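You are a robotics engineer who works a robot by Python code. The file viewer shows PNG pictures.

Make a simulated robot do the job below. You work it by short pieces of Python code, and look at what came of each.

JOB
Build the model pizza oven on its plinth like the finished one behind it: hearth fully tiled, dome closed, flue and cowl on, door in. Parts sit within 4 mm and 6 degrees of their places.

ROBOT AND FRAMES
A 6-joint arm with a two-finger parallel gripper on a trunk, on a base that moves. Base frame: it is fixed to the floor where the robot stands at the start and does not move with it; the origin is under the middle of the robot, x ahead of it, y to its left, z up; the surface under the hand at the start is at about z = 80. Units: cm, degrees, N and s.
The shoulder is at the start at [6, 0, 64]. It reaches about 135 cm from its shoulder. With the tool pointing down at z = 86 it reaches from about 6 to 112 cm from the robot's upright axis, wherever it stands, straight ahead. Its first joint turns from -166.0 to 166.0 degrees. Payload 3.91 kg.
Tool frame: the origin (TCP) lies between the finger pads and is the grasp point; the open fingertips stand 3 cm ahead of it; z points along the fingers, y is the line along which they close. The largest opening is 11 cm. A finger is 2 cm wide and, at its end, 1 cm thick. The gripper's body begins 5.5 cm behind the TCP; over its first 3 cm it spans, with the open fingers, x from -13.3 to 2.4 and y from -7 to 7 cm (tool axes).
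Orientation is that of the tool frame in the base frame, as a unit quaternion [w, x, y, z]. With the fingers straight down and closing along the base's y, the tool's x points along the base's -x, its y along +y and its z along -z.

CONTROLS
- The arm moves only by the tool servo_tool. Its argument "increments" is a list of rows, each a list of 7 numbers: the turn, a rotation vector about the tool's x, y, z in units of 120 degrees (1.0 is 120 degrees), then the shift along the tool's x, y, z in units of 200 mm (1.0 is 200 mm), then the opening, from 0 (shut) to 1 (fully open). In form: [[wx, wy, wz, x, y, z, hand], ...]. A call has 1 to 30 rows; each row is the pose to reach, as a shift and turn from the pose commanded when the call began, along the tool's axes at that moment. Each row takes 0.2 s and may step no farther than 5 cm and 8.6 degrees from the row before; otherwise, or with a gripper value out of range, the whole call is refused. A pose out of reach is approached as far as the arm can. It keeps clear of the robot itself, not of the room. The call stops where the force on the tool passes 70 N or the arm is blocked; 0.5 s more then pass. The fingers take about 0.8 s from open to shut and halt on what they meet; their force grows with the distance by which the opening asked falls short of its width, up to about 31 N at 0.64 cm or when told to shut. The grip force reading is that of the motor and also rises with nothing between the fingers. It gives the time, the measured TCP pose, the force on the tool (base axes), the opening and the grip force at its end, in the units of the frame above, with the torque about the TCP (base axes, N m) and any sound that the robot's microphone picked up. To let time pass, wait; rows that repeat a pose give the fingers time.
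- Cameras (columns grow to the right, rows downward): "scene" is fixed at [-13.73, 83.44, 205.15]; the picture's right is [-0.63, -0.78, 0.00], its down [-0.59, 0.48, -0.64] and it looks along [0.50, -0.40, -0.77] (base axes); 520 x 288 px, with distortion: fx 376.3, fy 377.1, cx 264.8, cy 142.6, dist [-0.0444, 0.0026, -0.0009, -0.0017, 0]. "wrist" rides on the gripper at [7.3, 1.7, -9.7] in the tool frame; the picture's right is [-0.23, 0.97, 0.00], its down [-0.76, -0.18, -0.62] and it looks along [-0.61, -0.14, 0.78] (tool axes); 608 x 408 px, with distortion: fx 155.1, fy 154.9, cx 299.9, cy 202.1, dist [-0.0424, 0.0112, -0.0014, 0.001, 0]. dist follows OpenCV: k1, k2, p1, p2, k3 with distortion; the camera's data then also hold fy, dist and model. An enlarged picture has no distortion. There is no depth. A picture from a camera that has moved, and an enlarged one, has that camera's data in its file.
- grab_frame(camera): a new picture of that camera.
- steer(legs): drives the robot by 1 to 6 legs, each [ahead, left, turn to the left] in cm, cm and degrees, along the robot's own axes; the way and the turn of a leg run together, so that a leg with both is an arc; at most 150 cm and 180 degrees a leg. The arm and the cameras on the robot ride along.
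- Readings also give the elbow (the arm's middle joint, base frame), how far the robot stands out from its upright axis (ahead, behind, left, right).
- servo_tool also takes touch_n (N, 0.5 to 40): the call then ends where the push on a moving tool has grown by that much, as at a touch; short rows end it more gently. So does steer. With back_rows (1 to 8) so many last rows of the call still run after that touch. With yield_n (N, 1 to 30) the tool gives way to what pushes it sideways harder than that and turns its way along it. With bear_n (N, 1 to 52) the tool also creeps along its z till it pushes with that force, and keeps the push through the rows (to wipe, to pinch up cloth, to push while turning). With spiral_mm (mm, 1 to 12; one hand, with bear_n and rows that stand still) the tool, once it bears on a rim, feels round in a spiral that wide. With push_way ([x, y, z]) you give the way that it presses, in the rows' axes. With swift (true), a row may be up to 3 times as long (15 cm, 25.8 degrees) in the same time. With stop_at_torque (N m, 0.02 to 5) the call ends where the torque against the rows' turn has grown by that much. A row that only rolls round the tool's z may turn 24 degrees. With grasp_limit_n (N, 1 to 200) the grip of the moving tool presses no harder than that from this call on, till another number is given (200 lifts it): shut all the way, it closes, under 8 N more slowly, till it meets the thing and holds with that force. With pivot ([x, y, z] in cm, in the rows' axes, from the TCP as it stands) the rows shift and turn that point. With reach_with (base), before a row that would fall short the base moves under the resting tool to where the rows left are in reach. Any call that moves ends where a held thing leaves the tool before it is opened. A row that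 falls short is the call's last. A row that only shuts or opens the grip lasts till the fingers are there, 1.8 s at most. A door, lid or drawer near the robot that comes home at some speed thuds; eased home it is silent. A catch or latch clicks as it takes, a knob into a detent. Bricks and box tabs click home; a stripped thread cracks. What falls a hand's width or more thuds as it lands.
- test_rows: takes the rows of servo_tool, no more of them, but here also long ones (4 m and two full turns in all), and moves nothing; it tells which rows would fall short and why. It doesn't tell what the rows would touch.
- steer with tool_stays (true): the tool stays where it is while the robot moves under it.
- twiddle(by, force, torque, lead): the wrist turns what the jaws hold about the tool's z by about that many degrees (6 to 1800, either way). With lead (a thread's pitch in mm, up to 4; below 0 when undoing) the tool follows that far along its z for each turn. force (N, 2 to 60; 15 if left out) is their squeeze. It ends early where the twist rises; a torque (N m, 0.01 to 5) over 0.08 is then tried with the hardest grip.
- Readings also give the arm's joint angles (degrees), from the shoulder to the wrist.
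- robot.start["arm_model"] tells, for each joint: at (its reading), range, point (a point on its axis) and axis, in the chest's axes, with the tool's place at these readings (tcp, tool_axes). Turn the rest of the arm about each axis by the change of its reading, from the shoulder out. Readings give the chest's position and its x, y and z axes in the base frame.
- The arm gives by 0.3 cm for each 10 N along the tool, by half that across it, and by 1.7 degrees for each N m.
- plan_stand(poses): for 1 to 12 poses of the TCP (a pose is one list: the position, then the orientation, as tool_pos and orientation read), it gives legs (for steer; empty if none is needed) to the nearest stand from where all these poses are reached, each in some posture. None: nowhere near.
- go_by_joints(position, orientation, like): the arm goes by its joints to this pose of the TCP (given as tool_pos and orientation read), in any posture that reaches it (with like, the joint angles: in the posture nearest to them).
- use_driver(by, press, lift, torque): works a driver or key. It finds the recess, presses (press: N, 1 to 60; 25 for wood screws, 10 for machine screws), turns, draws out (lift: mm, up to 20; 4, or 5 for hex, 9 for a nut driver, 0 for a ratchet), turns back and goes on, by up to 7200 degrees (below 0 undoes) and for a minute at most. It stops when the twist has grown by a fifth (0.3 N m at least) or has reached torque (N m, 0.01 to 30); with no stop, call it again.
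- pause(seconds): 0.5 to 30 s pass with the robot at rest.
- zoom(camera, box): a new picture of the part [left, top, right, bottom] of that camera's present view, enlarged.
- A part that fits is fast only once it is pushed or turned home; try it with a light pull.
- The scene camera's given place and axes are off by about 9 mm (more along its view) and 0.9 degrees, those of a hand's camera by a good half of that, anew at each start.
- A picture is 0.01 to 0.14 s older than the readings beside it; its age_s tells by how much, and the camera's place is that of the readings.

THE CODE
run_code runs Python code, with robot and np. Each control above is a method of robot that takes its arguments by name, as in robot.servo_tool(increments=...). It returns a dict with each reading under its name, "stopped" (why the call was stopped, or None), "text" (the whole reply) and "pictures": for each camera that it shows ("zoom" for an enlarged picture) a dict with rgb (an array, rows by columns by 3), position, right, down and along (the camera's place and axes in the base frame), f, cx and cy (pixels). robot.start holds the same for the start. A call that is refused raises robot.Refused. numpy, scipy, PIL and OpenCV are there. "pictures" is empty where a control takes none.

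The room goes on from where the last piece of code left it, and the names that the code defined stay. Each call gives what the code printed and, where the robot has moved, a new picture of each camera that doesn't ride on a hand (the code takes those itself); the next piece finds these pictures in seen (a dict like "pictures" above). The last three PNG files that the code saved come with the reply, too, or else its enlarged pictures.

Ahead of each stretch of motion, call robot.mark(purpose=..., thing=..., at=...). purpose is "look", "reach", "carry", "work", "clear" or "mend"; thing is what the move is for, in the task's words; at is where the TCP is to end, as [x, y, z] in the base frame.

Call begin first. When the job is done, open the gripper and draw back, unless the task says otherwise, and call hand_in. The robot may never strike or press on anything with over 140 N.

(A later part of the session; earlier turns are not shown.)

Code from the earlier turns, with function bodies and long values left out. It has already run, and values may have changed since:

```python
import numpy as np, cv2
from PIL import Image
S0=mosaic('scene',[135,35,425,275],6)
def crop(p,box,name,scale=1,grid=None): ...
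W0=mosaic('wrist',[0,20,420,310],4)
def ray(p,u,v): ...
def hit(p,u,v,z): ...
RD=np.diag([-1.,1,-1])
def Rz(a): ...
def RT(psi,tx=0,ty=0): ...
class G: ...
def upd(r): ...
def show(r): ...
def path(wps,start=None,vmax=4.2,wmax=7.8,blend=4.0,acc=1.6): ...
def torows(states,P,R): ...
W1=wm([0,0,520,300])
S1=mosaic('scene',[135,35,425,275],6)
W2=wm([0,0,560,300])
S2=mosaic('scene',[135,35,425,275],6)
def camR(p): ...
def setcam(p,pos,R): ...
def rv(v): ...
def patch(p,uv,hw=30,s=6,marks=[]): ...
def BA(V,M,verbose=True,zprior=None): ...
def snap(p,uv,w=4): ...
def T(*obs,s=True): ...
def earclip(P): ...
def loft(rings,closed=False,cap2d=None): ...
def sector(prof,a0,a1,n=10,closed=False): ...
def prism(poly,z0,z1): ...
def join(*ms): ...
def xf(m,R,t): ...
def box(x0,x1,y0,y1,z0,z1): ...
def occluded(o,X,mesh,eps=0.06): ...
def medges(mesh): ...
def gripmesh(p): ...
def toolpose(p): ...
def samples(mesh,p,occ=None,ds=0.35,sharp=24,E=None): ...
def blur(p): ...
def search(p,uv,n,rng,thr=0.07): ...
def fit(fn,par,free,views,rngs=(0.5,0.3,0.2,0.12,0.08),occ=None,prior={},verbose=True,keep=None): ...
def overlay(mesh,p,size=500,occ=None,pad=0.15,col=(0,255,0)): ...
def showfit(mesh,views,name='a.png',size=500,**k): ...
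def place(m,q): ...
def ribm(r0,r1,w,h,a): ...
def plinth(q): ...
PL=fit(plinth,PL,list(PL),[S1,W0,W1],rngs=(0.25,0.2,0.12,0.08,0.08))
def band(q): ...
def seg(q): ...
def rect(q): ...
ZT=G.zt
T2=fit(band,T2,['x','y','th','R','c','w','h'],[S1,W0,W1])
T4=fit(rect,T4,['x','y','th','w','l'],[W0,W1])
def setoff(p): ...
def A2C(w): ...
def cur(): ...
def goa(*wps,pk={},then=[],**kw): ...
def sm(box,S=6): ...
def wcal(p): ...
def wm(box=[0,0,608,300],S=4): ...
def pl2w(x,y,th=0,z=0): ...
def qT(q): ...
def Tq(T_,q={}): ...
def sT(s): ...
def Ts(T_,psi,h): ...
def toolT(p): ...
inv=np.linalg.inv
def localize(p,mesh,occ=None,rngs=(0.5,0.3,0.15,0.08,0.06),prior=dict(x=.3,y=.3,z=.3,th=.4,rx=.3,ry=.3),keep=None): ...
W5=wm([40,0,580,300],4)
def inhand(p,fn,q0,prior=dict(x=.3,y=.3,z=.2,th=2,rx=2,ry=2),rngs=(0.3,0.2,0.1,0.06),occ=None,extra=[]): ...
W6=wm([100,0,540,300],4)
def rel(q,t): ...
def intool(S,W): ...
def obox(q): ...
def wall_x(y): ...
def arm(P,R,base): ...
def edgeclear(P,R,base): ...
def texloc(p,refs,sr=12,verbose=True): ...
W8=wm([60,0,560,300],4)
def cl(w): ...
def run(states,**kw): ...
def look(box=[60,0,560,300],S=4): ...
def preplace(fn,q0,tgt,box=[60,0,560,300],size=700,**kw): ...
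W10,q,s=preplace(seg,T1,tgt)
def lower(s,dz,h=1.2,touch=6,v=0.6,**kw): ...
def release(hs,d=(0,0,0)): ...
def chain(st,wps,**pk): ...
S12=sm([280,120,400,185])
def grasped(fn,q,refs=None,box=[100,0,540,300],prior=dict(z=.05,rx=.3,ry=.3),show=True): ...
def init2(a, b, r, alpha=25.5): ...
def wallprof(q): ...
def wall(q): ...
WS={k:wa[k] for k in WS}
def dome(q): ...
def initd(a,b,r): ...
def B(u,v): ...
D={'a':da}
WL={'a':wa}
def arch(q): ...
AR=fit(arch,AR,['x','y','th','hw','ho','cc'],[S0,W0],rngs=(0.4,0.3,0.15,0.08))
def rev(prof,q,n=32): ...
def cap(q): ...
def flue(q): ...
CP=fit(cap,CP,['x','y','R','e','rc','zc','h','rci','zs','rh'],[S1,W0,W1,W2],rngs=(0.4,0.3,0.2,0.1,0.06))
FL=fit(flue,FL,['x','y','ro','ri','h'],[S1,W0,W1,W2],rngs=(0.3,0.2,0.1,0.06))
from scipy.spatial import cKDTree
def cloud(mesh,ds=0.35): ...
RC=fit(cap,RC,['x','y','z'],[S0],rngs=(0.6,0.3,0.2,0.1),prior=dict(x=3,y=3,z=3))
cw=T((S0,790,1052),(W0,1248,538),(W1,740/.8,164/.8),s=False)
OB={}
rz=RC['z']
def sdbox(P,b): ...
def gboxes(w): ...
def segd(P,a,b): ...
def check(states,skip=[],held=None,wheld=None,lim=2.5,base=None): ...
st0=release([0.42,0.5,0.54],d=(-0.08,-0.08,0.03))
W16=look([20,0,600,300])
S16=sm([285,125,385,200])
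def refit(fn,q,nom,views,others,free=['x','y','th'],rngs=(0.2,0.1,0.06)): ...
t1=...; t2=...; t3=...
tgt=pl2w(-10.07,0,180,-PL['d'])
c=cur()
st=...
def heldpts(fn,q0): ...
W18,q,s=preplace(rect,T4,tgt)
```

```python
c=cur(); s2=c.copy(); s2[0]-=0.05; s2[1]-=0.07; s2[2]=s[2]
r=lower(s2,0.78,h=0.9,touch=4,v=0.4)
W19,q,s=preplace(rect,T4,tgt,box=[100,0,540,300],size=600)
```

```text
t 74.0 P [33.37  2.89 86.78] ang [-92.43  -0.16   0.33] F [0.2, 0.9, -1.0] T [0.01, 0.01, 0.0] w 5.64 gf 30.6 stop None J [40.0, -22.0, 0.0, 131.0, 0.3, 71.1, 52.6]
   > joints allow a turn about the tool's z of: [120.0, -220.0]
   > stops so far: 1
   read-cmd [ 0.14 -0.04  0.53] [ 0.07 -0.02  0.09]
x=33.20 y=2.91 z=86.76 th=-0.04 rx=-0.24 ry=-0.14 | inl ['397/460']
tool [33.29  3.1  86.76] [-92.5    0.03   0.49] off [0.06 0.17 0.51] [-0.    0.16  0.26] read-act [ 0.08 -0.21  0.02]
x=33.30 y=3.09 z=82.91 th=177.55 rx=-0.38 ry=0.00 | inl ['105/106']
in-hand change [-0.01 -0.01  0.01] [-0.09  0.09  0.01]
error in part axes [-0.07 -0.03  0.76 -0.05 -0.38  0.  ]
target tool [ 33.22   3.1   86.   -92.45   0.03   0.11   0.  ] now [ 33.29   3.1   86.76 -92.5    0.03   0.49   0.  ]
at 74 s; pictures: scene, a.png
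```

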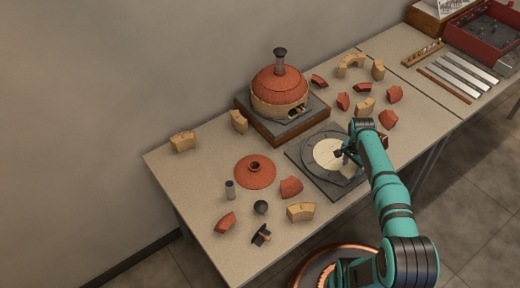

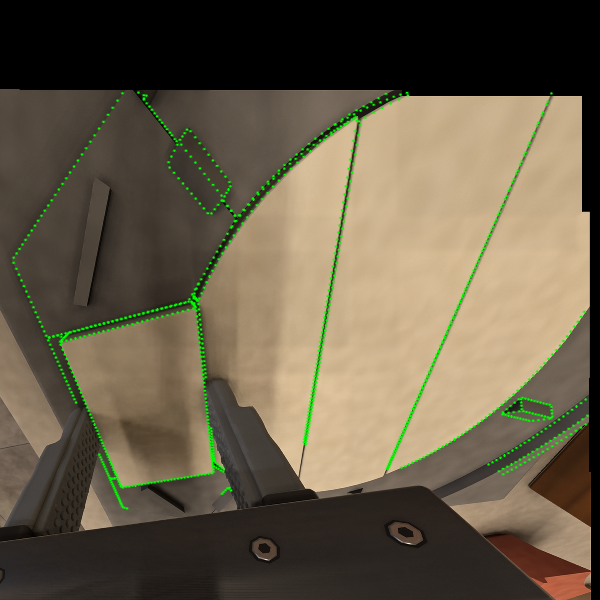

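```python
def plinth(q):
    A=q['A']; ri=q['ri']; c,s=np.cos(np.radians(A)),np.sin(np.radians(A))
    ms=[sector([(ri,-q['d']),(q['ro'],-q['d']),(q['ro'],q['hl']),(q['rl'],q['hl']),(q['rlb'],0),(ri,0)],-A,A,40)]
    for sg in(1,-1):
        ms.append(prism([(ri*c,sg*ri*s),(q['ro']*c,sg*q['ro']*s),(q['xf'],sg*q['yf']),(q['xf'],sg*q['hw']),(q['xn'],sg*q['hw'])][::sg],-q['d'],0))
        ms.append(xf(box(q['b0'],q['b1'],-q['bl'],q['bl'],0,q['bh']),Rz(sg*q['ba']),[0,0,0]))
    ms.append(box(q['xf'],q['xt'],-q['hw'],q['hw'],-q['d'],0))
    for k in(-5,-3,-1,1,3,5): ms.append(ribm(q['r0'],q['r1'],q['rw'],q['rh'],k*q['B']/5))
    return place(join(*ms),q)
PL.update(rlb=12.5,b0=12.55,b1=13.0,bl=1.8,bh=0.5,ba=147.0)
fr=['ri','ro','rl','rlb','hl','d','xf','xt','yf','hw','xn','r0','r1','rw','rh','b0','b1','bl','bh','ba']
PL2=fit(plinth,PL,['b0','b1','bl','bh','ba'],[S1,W0,W1,W6],rngs=(0.4,0.3,0.15))
PL2=fit(plinth,PL2,fr,[S1,W0,W1,W5,W6,W10,W16],rngs=(0.15,0.1,0.06),occ=band(t3))
showfit(plinth(PL2),[W6,W16],size=600,pad=0.0)
def gboxes(w):
    h=w/2; hb=max(5.9,h+1.6); return {'fing':[(-1.05,1.05,h,h+1.1,0.5,3),(-1.05,1.05,-h-1.1,-h,0.5,3),(-1.2,1.2,h,h+1.8,-5.5,0.8),(-1.2,1.2,-h-1.8,-h,-5.5,0.8)],
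      'body':[(-2.4,2.4,-hb,hb,-12,-5.5),(-4.6,4.6,-4.6,4.6,-26,-10)],'box':[(-13.3,-2.4,-4.6,4.6,-14,-5.5)],'cam':[(2.4,10,-0.5,3.8,-14,-8.2)]}
c=cur(); q=WL['a']; ZW=ZT+7.0
st0=release([0.47,0.55,0.59],d=(-0.03,0,0.03))
st=chain(st0[-1:],[(c[0],c[1],95,c[3],0,0,0.6),(q['x'],q['y']-2,95,q['th']-88,0,0,0.6),(q['x'],q['y'],92.2,q['th']-90,0,0,0.6)],blend=[4,2])
b=check(st,skip=['plinth']); b=check(chain(st[-1:],[(q['x'],q['y'],ZW,q['th']-90,0,0,0.52)]))
print(robot.test_rows(increments=torows(st,G.C[:3],RT(*G.C[3:6])))['text'])
```

```text
b0=12.49 b1=13.00 bl=1.86 bh=0.50 ba=146.55(±0.04) | inl ['1221/1260', '1144/1184', '783/813', '481/573']
ri=8.56 ro=13.26 rl=12.76 rlb=12.56 hl=0.59 d=1.16 xf=-13.74 xt=-13.10 yf=7.47 hw=4.53 xn=-7.33 r0=9.36 r1=11.35 rw=0.50 rh=0.51 b0=12.49 b1=13.01 bl=1.84 bh=0.50 ba=146.50 | inl ['1189/1222', '1123/1146', '748/780', '597/654', '538/556', '637/760', '408/609']
12 rows; near: wall_a-fing 2.13@11.0
4 rows; near: wall_a-fing 0.84@3.0
every row is in reach
at 74 s; pictures: scene, a.png
```

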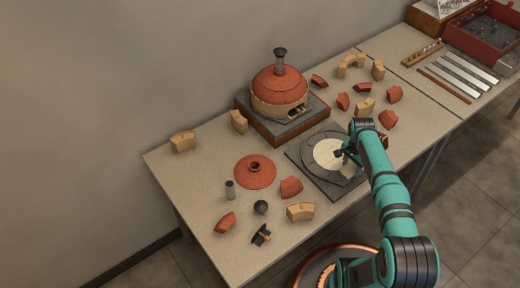

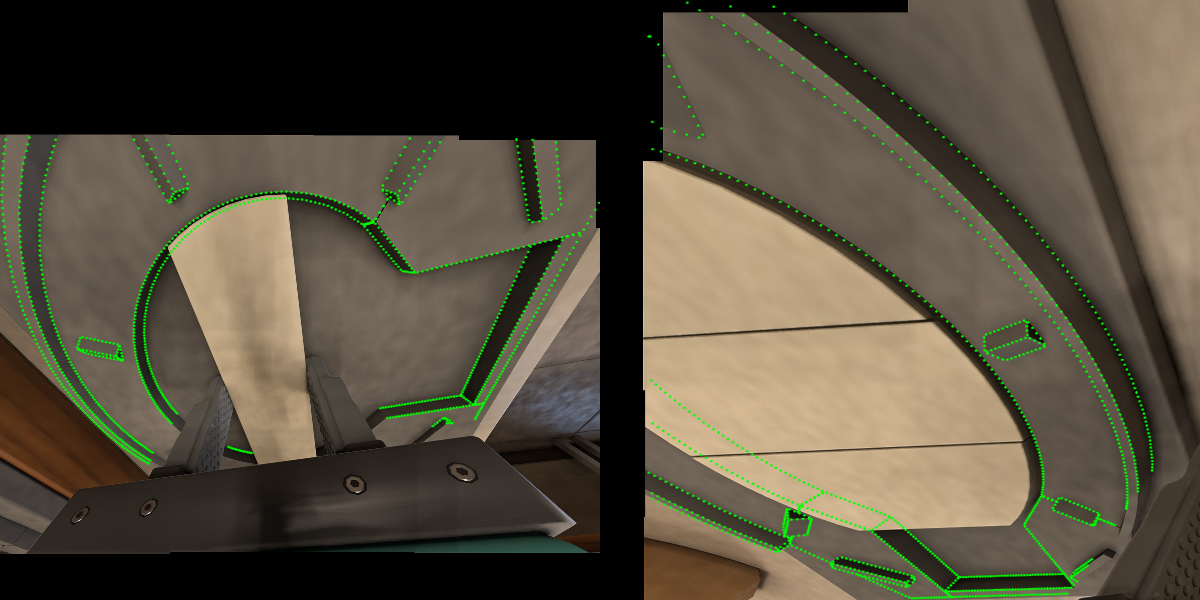

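```python
PL=PL2; G.built[0]=plinth(PL)
robot.mark(purpose='clear',thing='mouth hearth tile',at=[float(c[0]),float(c[1]),float(c[2]+0.1)])
r=run(st0,quiet=True)
robot.mark(purpose='reach',thing='wall block',at=[float(q['x']),float(q['y']),float(ZW)])
r=run(st[1:])
def pregrasp(fn,q,box=[20,0,600,300],refs=None,name='a.png'):
    p=look(box); texloc(p,refs or [S0,S2,S12,W0,W1])
    q2=fit(fn,dict(q,rx=0,ry=0),['x','y','th'],[p],rngs=(0.4,0.2,0.1,0.06)); print('moved',np.array([q2[k]-q[k] for k in('x','y','th')]))
    h=400; a=cv2.resize(p['rgb'],(int(p['rgb'].shape[1]*h/p['rgb'].shape[0]),h),interpolation=cv2.INTER_AREA)
    Image.fromarray(np.hstack([overlay(fn(q2),p,h),a])).save(name)
    return p,q2
W20,q=pregrasp(wall,WL['a'])
```

```text
t 78.4 P [32.01 30.5  92.17] ang [-121.43   -0.03   -0.41] F [0.6, 0.1, 0.2] T [0.0, 0.04, 0.01] w 6.56 gf 0.0 stop None J [-11.0, -32.9, 0.0, 131.5, -0.4, 81.6, 132.7]
   > joints allow a turn about the tool's z of: [40.0, -300.0]
   > stops so far: 1
   read-cmd [-0.07 -0.07  0.48] [ 0.34  0.13 -0.16]
tex 114 110 corr [-0.   -0.06 -0.01  0.09 -0.04 -0.02] tool [31.94 30.5  92.15] [-121.53   -0.06   -0.34] read-act [0.07 0.   0.02]
x=32.13 y=30.72 th=-31.73 | inl ['228/244']
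moved [-0.02 -0.01  0.05]
at 78 s; pictures: scene, a.png
```

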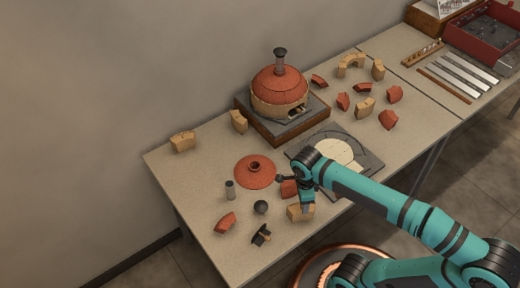

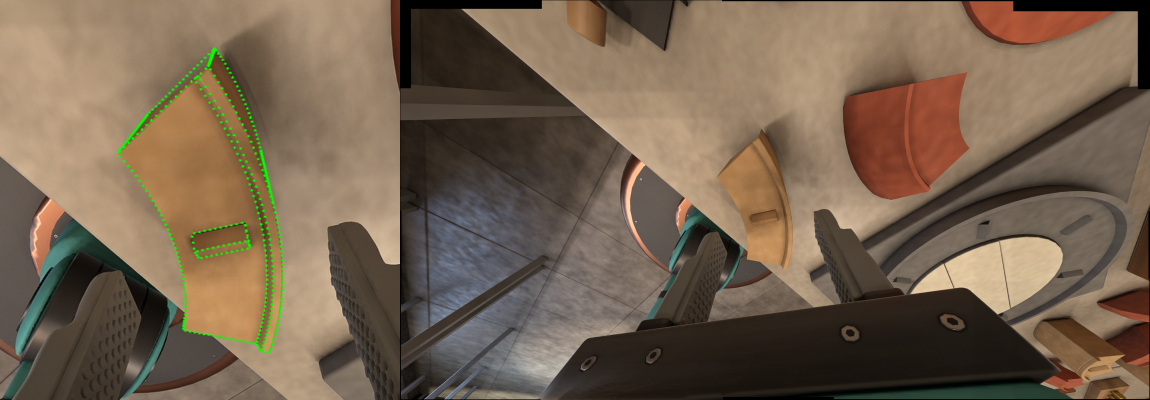

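```python
def slot(a,r=10.5,z=0,t=0): 
    c=Rz(a)@[r,t,0]; return pl2w(c[0],c[1],a,z)
def near(psi,ref): return psi+360*round((ref-psi)/360)
def grabwall(q,fn=wall,z=None,wd=3.9):
    z=ZW if z is None else z
    psi=q['th']+90; psi+=180*round((G.C[3]-psi)/180)
    r=goa((q['x'],q['y'],z+3,psi,0,0,0.56),(q['x'],q['y'],z,psi,0,0,0.52),then=cl(wd),pk=dict(vmax=2.5,blend=1))
    p,q=grasped(fn,q,show=False)
    assert abs(G.w-wd)<0.15 and abs(G.H[0,3])<0.5 and abs(G.H[2,3]-7)<0.3
    return p,q
W21,q=grabwall(q); del OB['wall_a']
tgt=slot(-360/7,10.53)
s=Ts(qT(tgt)@inv(G.H),-143,0); print(s)
robot.mark(purpose='carry',thing='wall block',at=[float(v) for v in s[:3]])
G.off,G.aoff=np.array([0,0.12,0.53]),np.array([0.0,0,0]); c=cur()
st=path([A2C(w) for w in [(c[0],c[1],95,c[3],0,0,0),(s[0]-0.7,s[1]+1.5,95,s[3]+1,0,0,0),(s[0],s[1],s[2]+1.5,s[3],s[4],s[5],0)]],start=G.C,blend=[3,2])
b=check(st,held=heldpts(wall,WS),wheld=G.w)
r=run(st)
t4=dict(T4,**pl2w(-10.0,0.03,0,-PL['d'])); G.built.append(rect(t4))
W22,q,s=preplace(wall,WS,tgt)
```

```text
t 80.7 P [32.39 30.82 87.18] ang [-122.1    -0.06    0.1 ] F [-0.6, -1.2, -0.2] T [0.02, -0.02, 0.01] w 3.94 gf 30.4 stop None J [-11.3, -31.8, 0.0, 136.2, 0.1, 75.6, 133.5]
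   > mean force: [-0.25, -0.12, 0.3]
   > joints allow a turn about the tool's z of: [30.0, -300.0]
   > stops so far: 1
   read-cmd [0.11 0.03 0.49] [-0.13  0.04  0.02]
x=32.08 y=30.49 z=80.14 th=-31.65 rx=-0.29 ry=-0.07 | inl ['189/215']
H [-0.22  0.08  7.  ] [ 0.    1.    0.01  1.   -0.   -0.   -0.    0.01 -1.  ]
[  49.62   -5.69   90.32 -143.9     0.08    0.29    0.  ]
14 rows; near: plinth-held 0.93@13.0
t 84.6 P [49.7  -5.89 91.74] ang [-143.89    0.22    0.43] F [0.6, -0.2, -4.4] T [0.01, -0.02, -0.02] w 3.94 gf 31.2 stop None J [36.0, -4.8, 0.0, 111.2, 0.5, 73.5, 107.8]
   > joints allow a turn about the tool's z of: [60.0, -280.0]
   > stops so far: 1
   read-cmd [ 0.08 -0.08  0.45] [0.01 0.14 0.14]
x=49.87 y=-5.97 z=91.85 th=-0.09 rx=-0.32 ry=0.08 | inl ['854/914']
tool [49.55 -5.64 91.6 ] [-143.85    0.49    0.58] off [-0.06  0.17  0.31] [0.05 0.41 0.29] read-act [ 0.15 -0.25  0.14]
x=49.46 y=-5.72 z=84.59 th=-53.78 rx=0.45 ry=0.51 | inl ['196/217']
in-hand change [-0.01  0.03 -0.  ] [ 0.16  0.1  -0.01]
error in part axes [-0.14  0.04  1.28  0.05  0.45  0.51]
target tool [  49.61   -5.69   90.32 -143.9    -0.02    0.13    0.  ] now [  49.55   -5.64   91.6  -143.85    0.49    0.58    0.  ]
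at 85 s; pictures: scene, a.png
```

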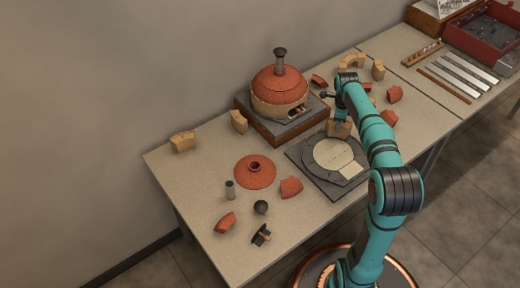

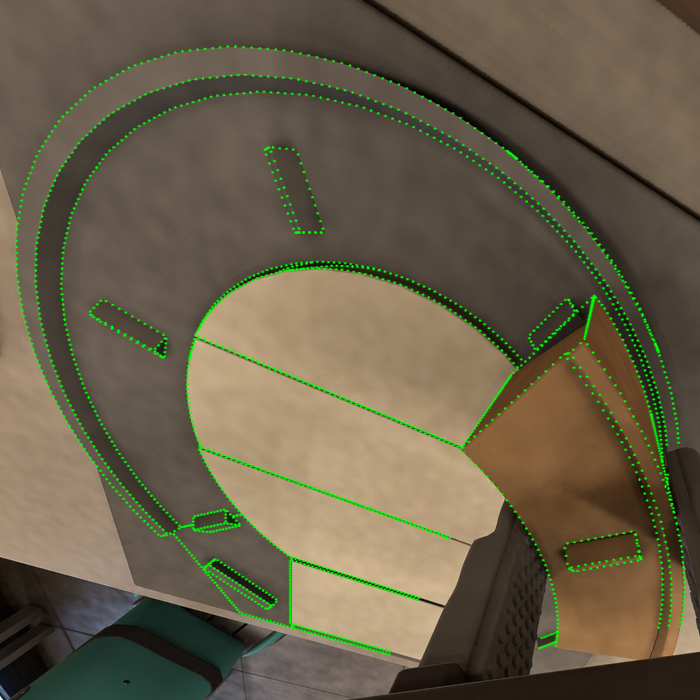

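```python
r=lower(s,-0.05,h=0.8,touch=8,v=0.4)
W23,q,s=preplace(wall,WS,tgt,size=500)
```

```text
t 86.3 P [49.68 -5.83 90.44] ang [-143.89   -0.25    0.04] F [-0.3, -0.5, -5.2] T [0.02, -0.05, -0.03] w 3.94 gf 30.6 stop None J [35.9, -4.6, 0.0, 112.4, 0.0, 71.8, 108.2]
   > joints allow a turn about the tool's z of: [60.0, -280.0]
   > stops so far: 1
   read-cmd [0.   0.03 0.48] [0.06 0.19 0.2 ]
x=49.77 y=-5.94 z=90.45 th=-0.11 rx=-0.29 ry=-0.01 | inl ['837/912']
tool [49.58 -5.66 90.39] [-143.82   -0.05    0.17] off [-0.1   0.2   0.43] [0.13 0.39 0.33] read-act [ 0.1  -0.17  0.05]
x=49.46 y=-5.83 z=83.38 th=-53.73 rx=-0.08 ry=0.02 | inl ['194/217']
in-hand change [-0.   -0.02 -0.  ] [-0.12  0.04  0.02]
error in part axes [-0.04 -0.02  0.07  0.1  -0.08  0.02]
target tool [  49.61   -5.69   90.32 -143.92   -0.07    0.25    0.  ] now [  49.58   -5.66   90.39 -143.82   -0.05    0.17    0.  ]
at 86 s; pictures: scene, a.png
```

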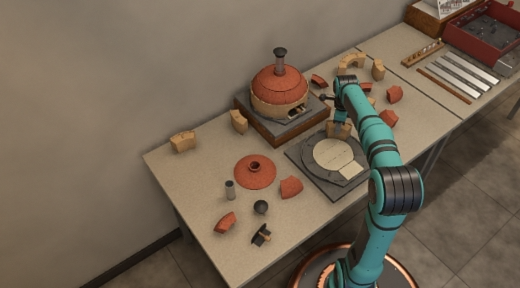

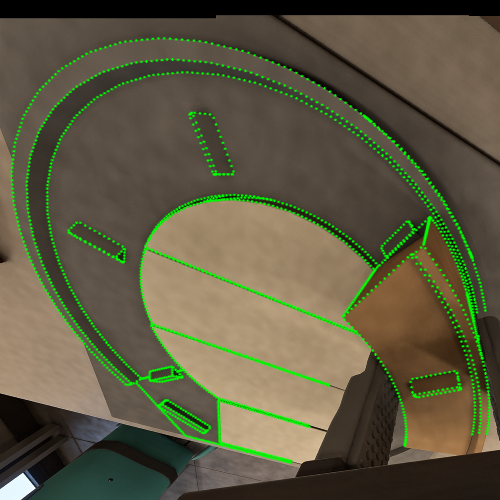

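```python
G.placed={}
def letgo(thing,hs,d=(0,0,0),pre=None):
    c=cur(); robot.mark(purpose='clear',thing=thing,at=[float(c[0]),float(c[1]),float(c[2]+d[2])])
    h0=G.C[6]; st=release(([h0] if any(d) else [])+list(hs),d=d); return run(st)
def plan(wps,skip=[],held=None,**pk):
    st=path([A2C(w) for w in wps],start=G.C,**pk); G.b=check(np.vstack([G.C,st]),skip=skip,held=held,wheld=G.w if held is not None else None); return st
letgo('wall block',[0.33,0.42,0.5],d=(0,0,-0.12))
G.placed['wall-1']=dict(WS,**slot(-360/7,10.5)); G.built.append(wall(G.placed['wall-1'])); OB['p_wall-1']=cloud(G.built[-1])
c=cur(); q=WL['b']
st=plan([(c[0],c[1],98,c[3],0,0,0.52),(60,21,98,-125,0,0,0.58),(q['x']-1.5,q['y']-1.2,96,q['th']-91,0,0,0.58),(q['x'],q['y'],92.2,q['th']-90,0,0,0.58)],blend=[4,10,2])
b=check(chain(st[-1:],[(q['x'],q['y'],ZW,q['th']-90,0,0,0.52)]),lim=3.5)
```

```text
t 87.6 P [49.64 -5.85 90.38] ang [-144.     -0.54   -0.18] F [-0.4, 0.7, -0.1] T [0.03, 0.01, 0.04] w 5.54 gf 0.0 stop None J [35.8, -4.7, 0.0, 112.6, -0.3, 71.5, 108.3]
   > mean force: [-0.27, -0.39, -0.55]
   > joints allow a turn about the tool's z of: [60.0, -280.0]
   > stops so far: 1
   read-cmd [-0.04  0.01  0.54] [-0.05 -0.11 -0.02]
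21 rows; near: p_wall-1-fing 0.75@0.0, wall_b-fing 2.06@20.0
4 rows; near: wall_b-fing 0.84@3.0, edge-arm 3.26@3.0
at 88 s; pictures: scene
```

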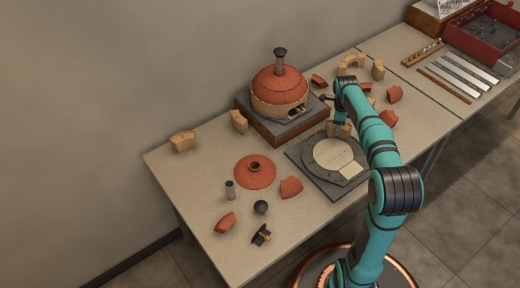

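```python
robot.mark(purpose='reach',thing='wall block',at=[float(q['x']),float(q['y']),float(ZW)])
r=run(st)
W24,q=pregrasp(wall,WL['b'],refs=[S0,S2,W1,W2,W8])
```

```text
t 92.9 P [87.97 46.07 92.2 ] ang [-103.65   -0.36   -0.28] F [0.7, -1.0, 0.0] T [0.03, 0.02, 0.03] w 6.35 gf 0.0 stop None J [-14.1, 24.6, 0.0, 73.1, -0.4, 81.8, 117.9]
   > joints allow a turn about the tool's z of: [50.0, -290.0]
   > stops so far: 1
   read-cmd [0.08 0.05 0.43] [-0.1   0.03  0.05]
tex 462 456 corr [-0.3  -0.11  0.09  0.06  0.07  0.02] tool [87.6  46.04 92.21] [-103.62   -0.32   -0.21] read-act [ 0.37  0.03 -0.01]
x=87.79 y=46.21 th=-13.49 | inl ['210/247']
moved [-0.   -0.01 -0.07]
at 93 s; pictures: scene, a.png
```

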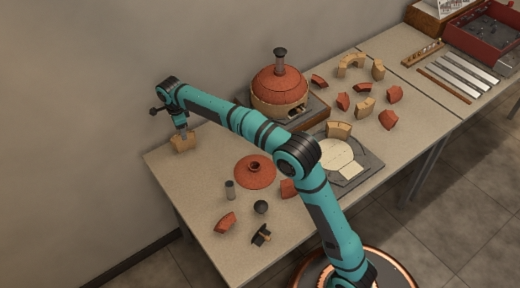

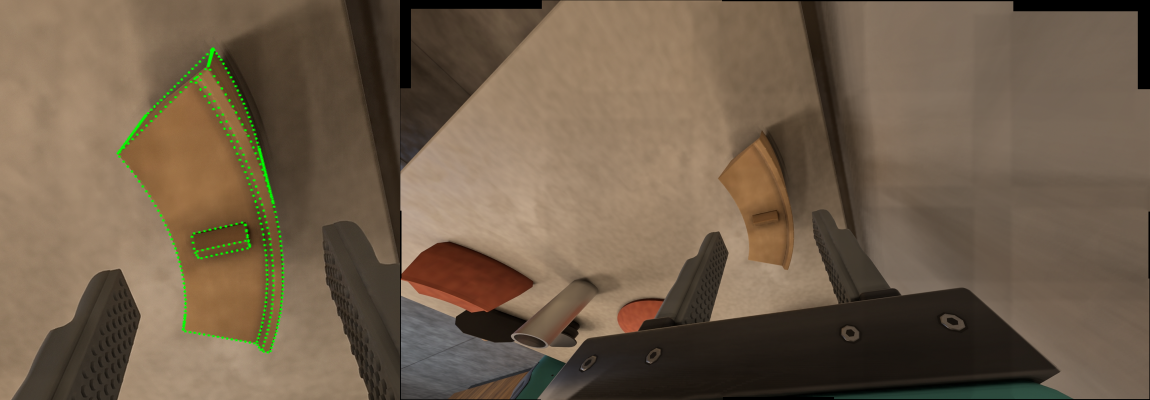

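```python
W25,q=grabwall(q); del OB['wall_b']
def tool_for(q,ref): return Ts(qT(q)@inv(G.H),ref,0)
tgt=slot(0,10.52)
s=tool_for(tgt,-92); sp=tool_for(slot(0,10.7,1.5,0.5),-92); sa=tool_for(slot(0,10.9,5.5,2.5),-92)
robot.mark(purpose='carry',thing='wall block',at=[float(v) for v in s[:3]])
G.off,G.aoff=np.array([-0.06,0.18,0.45]),np.array([0.05,0.2,0.1]); c=cur()
st=plan([(c[0],c[1],97,c[3],0,0,0),(62,24,97.5,-97,0,0,0),sa,sp],held=heldpts(wall,WS),blend=[3,10,2])
assert min(v[0] for v in G.b.values())>0.3
r=run(st)
S25=sm([295,112,375,180])
G.placed['wall-1']=refit(wall,G.placed['wall-1'],slot(-360/7),[S25],G.built[:-1]); G.built[-1]=wall(G.placed['wall-1'])
W26,q,s=preplace(wall,WS,tgt)
```

```text
t 95.4 P [88.07 46.26 87.18] ang [-103.65   -0.13   -0.39] F [-0.7, -0.5, 0.2] T [0.05, 0.02, 0.01] w 3.94 gf 30.9 stop None J [-14.2, 25.5, 0.0, 76.9, -0.4, 77.3, 118.0]
   > mean force: [-0.53, -0.44, 0.06]
   > joints allow a turn about the tool's z of: [50.0, -290.0]
   > stops so far: 1
   read-cmd [-0.    0.07  0.47] [-0.22 -0.06 -0.27]
x=87.82 y=46.14 z=80.08 th=-13.39 rx=0.21 ry=0.19 | inl ['202/219']
H [-0.06  0.05  7.07] [ 0.  1. -0.  1. -0.  0.  0. -0. -1.]
19 rows; near: p_wall-1-held 0.61@18.0, plinth-held 0.89@18.0, model-held 1.46@13.5
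t 100.4 P [53.94  2.51 91.94] ang [-92.59  -0.49  -0.31] F [0.3, 0.8, -4.5] T [0.02, -0.05, -0.01] w 3.94 gf 30.8 stop None J [25.7, -5.5, 0.0, 111.7, -0.1, 73.1, 67.0]
   > joints allow a turn about the tool's z of: [100.0, -240.0]
   > stops so far: 1
   read-cmd [-0.06 -0.1   0.51] [-0.04 -0.1  -0.01]
error in part axes [-0.07 -0.08  0.   -0.5   0.    0.  ]
x=54.00 y=2.51 z=91.96 th=0.04 rx=-0.33 ry=-0.01 | inl ['777/963']
tool [53.97  2.59 91.9 ] [-92.66  -0.47  -0.07] off [-0.03 -0.02  0.47] [-0.11 -0.07  0.24] read-act [-0.03 -0.08  0.04]
x=54.08 y=2.53 z=84.85 th=-2.52 rx=0.25 ry=-0.36 | inl ['199/219']
in-hand change [0.01 0.01 0.02] [ 0.11 -0.09  0.04]
error in part axes [ 0.26  0.34  1.54 -0.12  0.25 -0.36]
target tool [ 53.74   2.29  90.36 -92.54  -0.1   -0.32   0.  ] now [ 53.97   2.59  91.9  -92.66  -0.47  -0.07   0.  ]
at 100 s; pictures: scene, a.png
```

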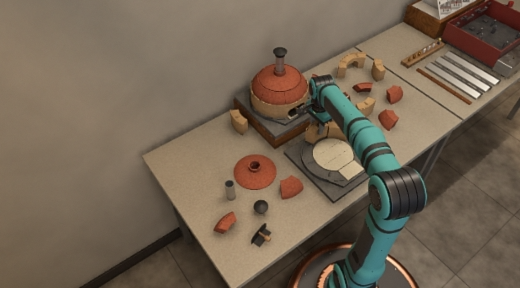

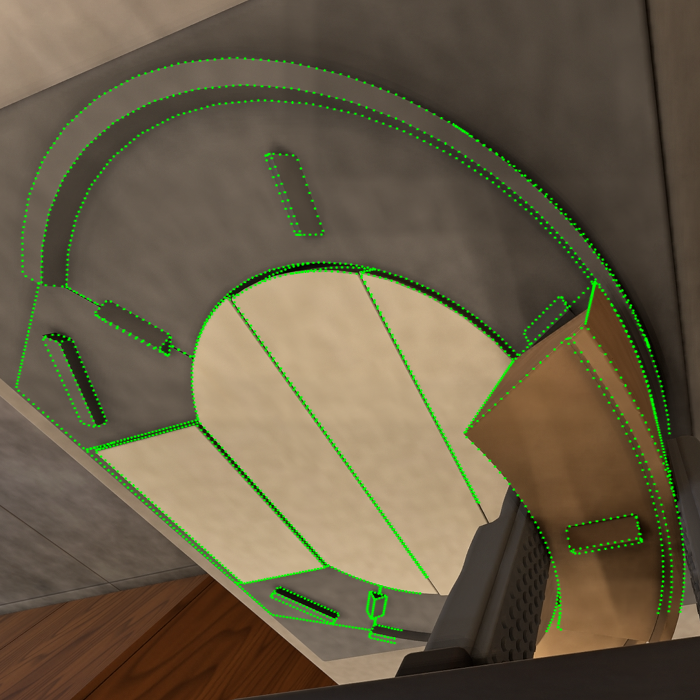

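```python
s=tool_for(slot(0,10.53,0,0.04),-92)
r=lower(s,-0.12,h=0.9,touch=8,v=0.4)
W27,q,s=preplace(wall,WS,slot(0),size=500)
```

```text
t 101.9 P [53.78  2.38 90.56] ang [-92.59  -0.1   -0.73] F [-1.7, -2.6, 0.0] T [0.03, 0.09, 0.01] w 3.94 gf 31.2 stop None J [25.7, -5.2, 0.0, 113.0, -0.6, 71.7, 67.2]
   > joints allow a turn about the tool's z of: [100.0, -240.0]
   > stops so far: 1
   read-cmd [0.   0.03 0.79] [-0.17 -0.07 -0.17]
x=53.72 y=2.30 z=90.57 th=-0.03 rx=-0.25 ry=0.05 | inl ['805/962']
tool [53.75  2.51 90.42] [-92.59  -0.05  -0.5 ] off [-0.03  0.16  0.65] [-0.16 -0.01  0.05] read-act [ 0.03 -0.13  0.14]
x=53.81 y=2.40 z=83.38 th=-2.47 rx=-0.13 ry=0.08 | inl ['196/219']
in-hand change [-0.    0.    0.01] [ 0.06  0.03 -0.02]
error in part axes [ 0.02  0.19  0.06 -0.07 -0.13  0.08]
target tool [ 53.72   2.3   90.36 -92.52  -0.13  -0.38   0.  ] now [ 53.75   2.51  90.42 -92.59  -0.05  -0.5    0.  ]
at 102 s; pictures: scene, a.png
```

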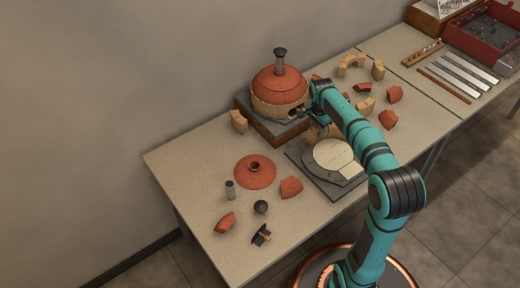

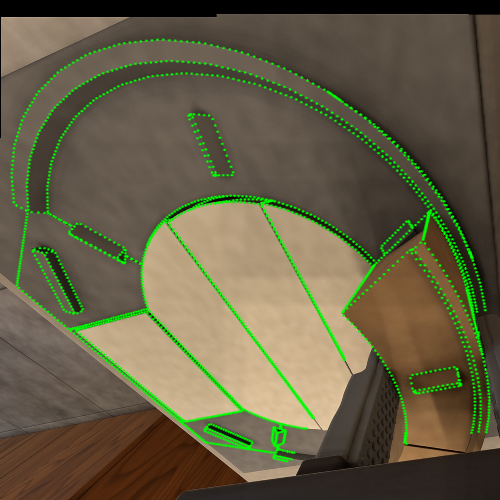

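```python
r=run(release([0,0],d=(-0.02,-0.15,0.03)))
W28,q,s=preplace(wall,WS,slot(0),size=300)
```

```text
t 102.5 P [53.88  2.24 90.41] ang [-92.59  -0.17  -0.48] F [-0.1, -1.5, -1.4] T [0.12, -0.06, 0.0] w 3.94 gf 30.6 stop None J [25.9, -5.2, 0.0, 113.0, -0.4, 71.7, 66.9]
   > joints allow a turn about the tool's z of: [100.0, -240.0]
   > stops so far: 1
   read-cmd [0.12 0.04 0.61] [-0.17 -0.14  0.07]
x=53.95 y=2.17 z=90.43 th=-0.02 rx=-0.23 ry=-0.08 | inl ['793/958']
tool [53.75  2.43 90.36] [-92.61  -0.04  -0.36] off [-0.01  0.23  0.56] [-0.18 -0.01  0.19] read-act [ 0.13 -0.19  0.05]
x=53.80 y=2.34 z=83.32 th=-2.48 rx=0.02 ry=0.08 | inl ['196/219']
in-hand change [0. 0. 0.] [ 0.01 -0.01  0.01]
error in part axes [ 0.01  0.14  0.   -0.08  0.02  0.08]
target tool [ 53.72   2.3   90.36 -92.52  -0.12  -0.38   0.  ] now [ 53.75   2.43  90.36 -92.61  -0.04  -0.36   0.  ]
at 102 s; pictures: scene, a.png
```

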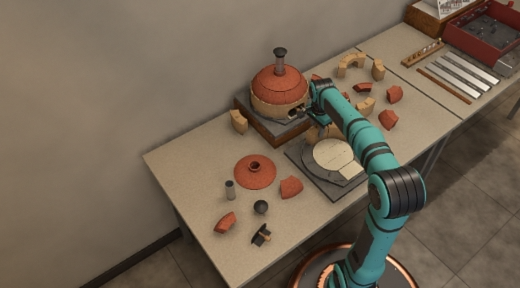

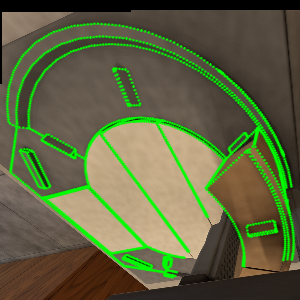

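```python
letgo('wall block',[0,0.33,0.42,0.5],d=(0.0,-0.15,0.04))
G.placed['wall0']=dict(WS,**slot(0,10.5)); G.built.append(wall(G.placed['wall0'])); OB['p_wall0']=cloud(G.built[-1])
W29=look(); localize(W29,join(*G.built[:5]),occ=join(*G.built[5:]))
G.placed['wall0']=refit(wall,G.placed['wall0'],slot(0),[W29],G.built[:-1]); G.built[-1]=wall(G.placed['wall0'])
for b_ in (-5,-7,-10):
    G.base0=G.base; print(b_,[round(edgeclear(np.array(p,float),RD,(0.1,b_)),1) for p in [(82.3,22.15,87.1),(80,-45.6,87.1),(66.7,-52.6,87),(80,-25.7,84),(46.7,54,84)]])
```

```text
t 103.9 P [53.79  2.14 90.26] ang [-92.59  -0.01  -0.32] F [-0.2, -0.5, -0.2] T [0.01, 0.02, 0.03] w 5.56 gf 0.1 stop None J [26.0, -5.0, 0.0, 113.0, -0.4, 71.7, 66.9]
   > mean force: [-0.2, 0.61, -0.04]
   > joints allow a turn about the tool's z of: [100.0, -240.0]
   > stops so far: 1
   read-cmd [0.03 0.09 0.42] [-0.17  0.03  0.23]
x=53.73 y=2.19 z=90.37 th=-0.08 rx=-0.18 ry=-0.05 | inl ['798/949']
tool [53.77  2.29 90.21] [-92.66   0.14  -0.21] off [0.02 0.24 0.36] [-0.24  0.18  0.35] read-act [ 0.02 -0.15  0.05]
error in part axes [ 0.05  0.04  0.   -0.12  0.    0.  ]
-5 [8.3, 7.3, 10.5, 9.1, 13.6]
-7 [8.1, 7.5, 10.7, 9.2, 13.3]
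-10 [7.7, 7.8, 11.0, 9.2, 12.9]
at 104 s; pictures: scene, 674_zoom.png, 675_zoom.png, 676_zoom.png
```

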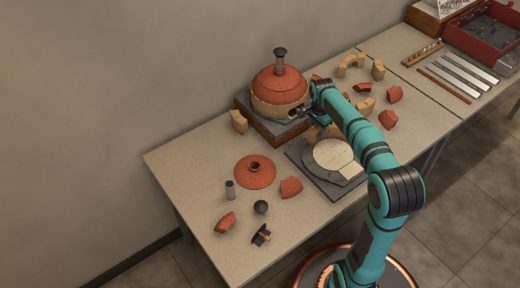

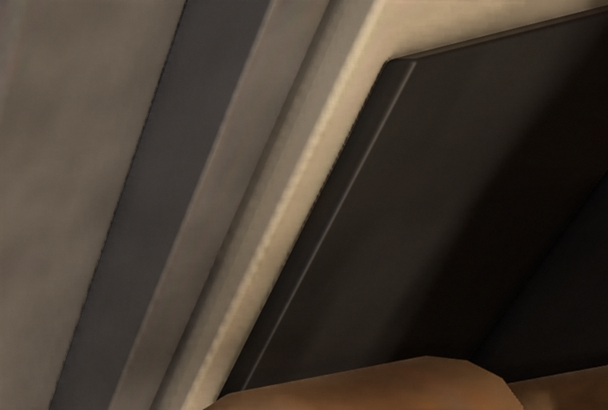

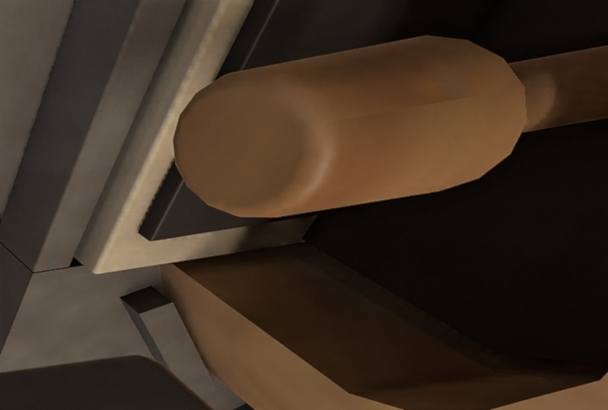

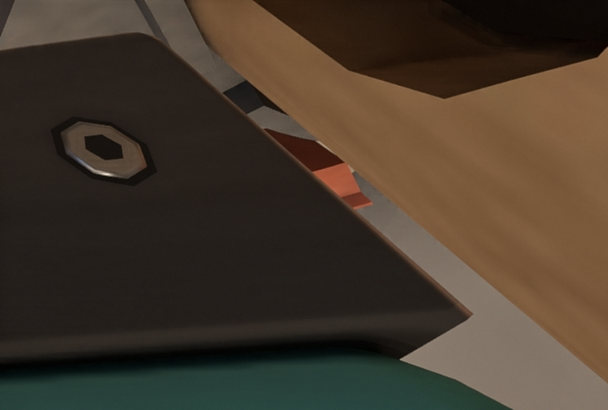

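```python
WM=wm([380,20,608,300],5); setcam(WM,W29['position'],camR(W29))
c=cur(); robot.mark(purpose='clear',thing='wall block',at=[float(c[0]),float(c[1]),97.5])
r=goa((c[0],c[1],97.5,c[3],0,0,0.56),quiet=True)
q=WL['d']; robot.mark(purpose='reach',thing='wall block',at=[float(q['x']),float(q['y']),float(ZW)])
r=robot.steer(legs=[[0,-32.5,0]]); upd(r); show(r); print(r['robot x, y, heading'])
G.base=np.array(r['robot x, y, heading'][:2]); G.C=np.r_[G.P-G.off,G.a-G.aoff,G.C[6]]
W30,q=pregrasp(wall,WL['d'],refs=[S0,S2,S12,W16])
```

```text
t 107.5 P [ 53.72 -31.42  97.68] ang [-92.84  -0.26  -0.72] F [-0.6, -0.3, -0.4] T [-0.03, -0.02, 0.01] w 6.14 gf 0.0 stop None J [26.0, -6.4, 0.0, 106.6, -0.5, 79.2, 66.9]
   > stops so far: 1
[0.04, -8.1, 0.0]
tex 546 545 corr [-0.06  0.35 -0.04  0.05  0.03  0.01] tool [ 53.66 -31.02  97.61] [-92.8   -0.22  -0.62] read-act [ 0.06 -0.4   0.07]
x=52.23 y=-26.89 th=-183.98 | inl ['217/224']
moved [ 0.01 -0.06  0.09]
at 107 s; pictures: scene, a.png
```

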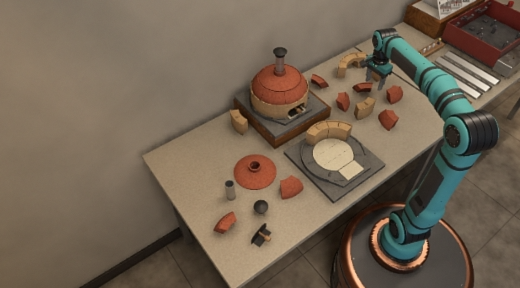

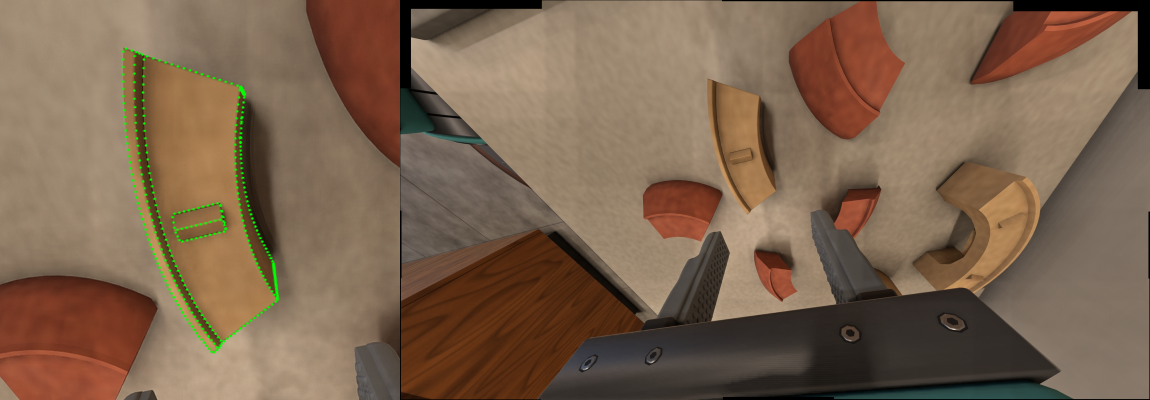

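```python
AR=fit(arch,AR,['x','y','th','hw','ho','cc'],[S0,W30],rngs=(0.2,0.1,0.06))
def grabwall(q,fn=wall,z=None,wd=3.9,skip=[]):
    z=ZW if z is None else z
    psi=q['th']+90; psi+=180*round((G.C[3]-psi)/180)
    st=plan([(q['x'],q['y'],min(z+5,cur()[2]-1),psi,0,0,0.56),(q['x'],q['y'],z,psi,0,0,0.52)],vmax=2.8,blend=1.5)
    assert min(v[0] for v in G.b.values())>0.5
    st=np.vstack([st]+[np.r_[st[-1][:6],h] for h in cl(wd)]); r=run(st)
    p,q=grasped(fn,q,show=False)
    assert abs(G.w-wd)<0.15 and abs(G.H[0,3])<0.5 and abs(G.H[2,3]-(z-ZT))<0.3
    return p,q
W31,q=grabwall(q); del OB['wall_d']
a_=-720/7; tgt=slot(a_,10.52)
s=tool_for(tgt,-15); sp=tool_for(slot(a_,10.7,1.5,-0.5),-15); sa=tool_for(slot(a_,11.5,5.0,-2.0),-15)
robot.mark(purpose='carry',thing='wall block',at=[float(v) for v in s[:3]])
G.off=G.off+np.array([0,-0.1,0]); c=cur()
st=plan([(c[0],c[1],95,c[3],0,0,0),(41,-17,95.5,-35,0,0,0),sa,sp],held=heldpts(wall,WS),blend=[3,5,2])
assert min(v[0] for v in G.b.values())>0.3
r=run(st)
W32,q,s=preplace(wall,WS,tgt,rngs=(0.7,0.5,0.3,0.15,0.08,0.06))
```

```text
x=79.99 y=-45.57 th=-2.49 hw=4.53 ho=5.16 cc=1.18(±0.06) | inl ['441/472', '292/330']
7 rows; near: wall_d-fing 0.85@6.0
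t 110.1 P [ 52.39 -26.97  87.27] ang [-94.13  -0.01  -0.16] F [-0.9, 0.9, 0.7] T [-0.12, 0.03, 0.05] w 3.94 gf 30.8 stop None J [22.4, -7.1, 0.0, 118.3, -0.1, 68.6, 71.7]
   > mean force: [0.04, 0.87, -0.07]
   > joints allow a turn about the tool's z of: [100.0, -240.0]
   > stops so far: 1
   read-cmd [0.11 0.56 0.41] [-0.36  0.21  0.29]
x=52.20 y=-27.04 z=80.07 th=-183.91 rx=0.01 ry=0.24 | inl ['163/177']
H [-0.15 -0.02  7.08] [-0. -1.  0. -1.  0. -0.  0. -0. -1.]
15 rows; near: p_wall-1-held 0.61@14.0, plinth-held 0.89@14.0
t 114.2 P [39.98 -7.63 91.99] ang [-15.4   -0.24  -0.08] F [0.5, 0.6, -4.6] T [-0.01, 0.01, -0.03] w 3.94 gf 30.9 stop None J [-0.4, -24.9, 0.0, 127.1, 0.2, 77.5, 15.6]
   > joints allow a turn about the tool's z of: [150.0, -180.0]
   > stops so far: 1
   read-cmd [0.08 0.37 0.39] [-0.28 -0.27  0.37]
x=39.95 y=-7.79 z=91.93 th=-0.03 rx=0.06 ry=-0.20 | inl ['593/697']
tool [40.02 -7.37 92.04] [-15.29  -0.18  -0.  ] off [0.12 0.63 0.44] [-0.17 -0.21  0.44] read-act [-0.04 -0.26 -0.05]
x=40.16 y=-7.42 z=84.97 th=-105.22 rx=-0.01 ry=0.28 | inl ['169/177']
in-hand change [ 0.01 -0.01  0.01] [-0.02 -0.15 -0.  ]
error in part axes [ 0.01 -0.37  1.66  0.03 -0.01  0.28]
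target tool [ 40.39  -7.42  90.39 -15.33   0.1   -0.01   0.  ] now [ 40.02  -7.37  92.04 -15.29  -0.18  -0.     0.  ]
at 114 s; pictures: scene, a.png
```

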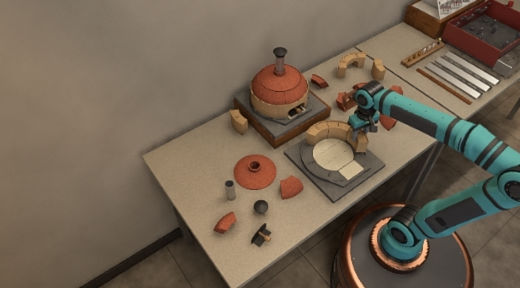

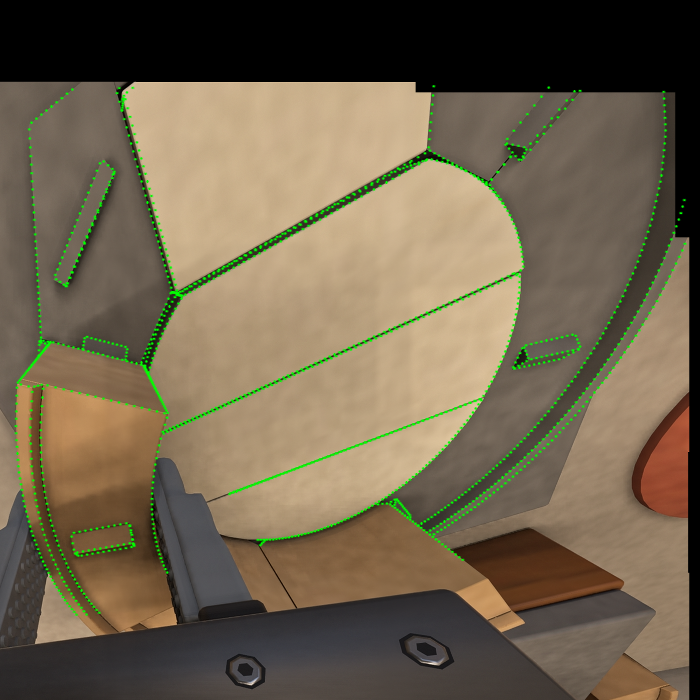

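```python
t4=fit(rect,t4,['x','y','th'],[W32],rngs=(0.2,0.1,0.06),occ=join(*G.built[:4],wall(q))); rel(t4,pl2w(-10.05,0,0,-PL['d'])); G.built[4]=rect(t4)
r=lower(s,-0.1,h=0.9,touch=8,v=0.4)
W33,q,s=preplace(wall,WS,slot(a_),size=400)
```

```text
x=33.24 y=3.03 th=-2.47 | inl ['48/51']
error in part axes [-0.01 -0.04  0.   -0.07  0.    0.  ]
t 115.9 P [40.38 -7.65 90.51] ang [-15.4   -0.13  -0.1 ] F [0.6, 0.4, -2.2] T [0.01, -0.01, 0.03] w 3.94 gf 30.8 stop None J [-0.4, -24.2, 0.0, 128.4, 0.2, 75.6, 15.6]
   > joints allow a turn about the tool's z of: [150.0, -180.0]
   > stops so far: 1
   read-cmd [0.11 0.4  0.66] [-0.24 -0.43  0.36]
x=40.29 y=-7.88 z=90.54 th=-0.01 rx=0.01 ry=-0.15 | inl ['584/649']
tool [40.4  -7.39 90.43] [-15.3   -0.13  -0.  ] off [0.12 0.65 0.59] [-0.14 -0.43  0.45] read-act [-0.02 -0.26  0.08]
x=40.53 y=-7.45 z=83.36 th=-105.25 rx=-0.03 ry=0.21 | inl ['166/177']
in-hand change [ 0. -0. -0.] [-0.02 -0.02 -0.02]
error in part axes [-0.03 -0.    0.05  0.01 -0.03  0.21]
target tool [ 40.4   -7.4   90.39 -15.31   0.08  -0.03   0.  ] now [ 40.4   -7.39  90.43 -15.3   -0.13  -0.     0.  ]
at 116 s; pictures: scene, a.png
```

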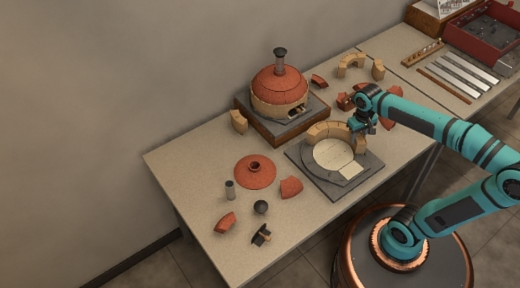

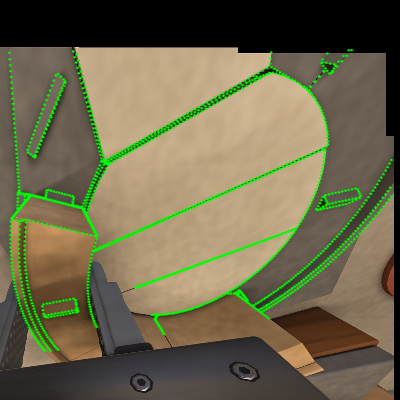

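```python
pb=hit(S0,100,1362.5,0); n=np.array([1,-0.042,0])
def hitpl(p,u,v,P0,n):
    o,d=ray(p,u,v); return o+d*((P0-o)@n)/(d@n)
pt=hitpl(S0,100,1307,pb,n); pw=hit(S0,100,1293,pt[2]); print(pb,pt,pw,'thickness',(pw-pb)@n, 'wall minus wall_x',pw[0]-wall_x(pw[1]))
def placed(name,fn,q0,nom):
    G.placed[name]=dict(q0,**nom); G.built.append(fn(G.placed[name])); OB['p_'+name]=cloud(G.built[-1])
letgo('wall block',[0.33,0.42,0.5],d=(0,0,0.0))
placed('wall-2',wall,WS,slot(a_))
c=cur(); q=WL['e']
st=plan([(c[0],c[1],97.5,c[3],0,0,0.52),(q['x']-1.2,q['y']+2,96,q['th']-89,0,0,0.58),(q['x'],q['y'],92.2,q['th']-90,0,0,0.58)],blend=[4,2])
assert min(v[0] for v in G.b.values())>0.5
robot.mark(purpose='reach',thing='wall block',at=[float(q['x']),float(q['y']),float(ZW)])
r=run(st)
W34,q=pregrasp(wall,WL['e'],refs=[S0,S2,S12,W30])
```

```text
[97.67 82.26 -0.  ] [97.56 79.81  8.92] [98.8  79.17  8.92] thickness 1.2595972142857141 wall minus wall_x 0.8906717803859152
t 117.0 P [40.35 -7.65 90.25] ang [-15.4   -0.13  -0.1 ] F [0.2, 0.4, 0.6] T [0.0, -0.03, -0.01] w 5.53 gf 0.1 stop None J [-0.4, -24.2, 0.0, 128.6, 0.2, 75.4, 15.6]
   > mean force: [0.29, 0.09, -0.59]
   > joints allow a turn about the tool's z of: [150.0, -180.0]
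   > stops so far: 1
   read-cmd [0.08 0.4  0.4 ] [-0.24 -0.43  0.36]
17 rows; near: p_wall-2-fing 0.77@0.0, wall_e-fing 2.06@16.0
t 121.2 P [ 66.58 -53.04  91.63] ang [-34.91   0.29   0.15] F [0.2, -0.2, 1.1] T [0.01, -0.02, -0.01] w 6.3 gf 0.2 stop None J [36.7, 15.8, 0.0, 86.5, 0.0, 77.5, -1.8]
   > joints allow a turn about the tool's z of: [170.0, -170.0]
   > stops so far: 1
   read-cmd [0.05 0.21 0.02] [ 0.08 -0.15  0.6 ]
tex 173 173 corr [-0.09  0.34  0.02 -0.    0.01  0.01] tool [ 66.48 -52.63  91.65] [-35.01   0.06   0.14] read-act [ 0.1  -0.41 -0.02]
x=66.65 y=-52.59 th=55.00 | inl ['229/247']
moved [-0.    0.    0.14]
at 121 s; pictures: scene, a.png
```

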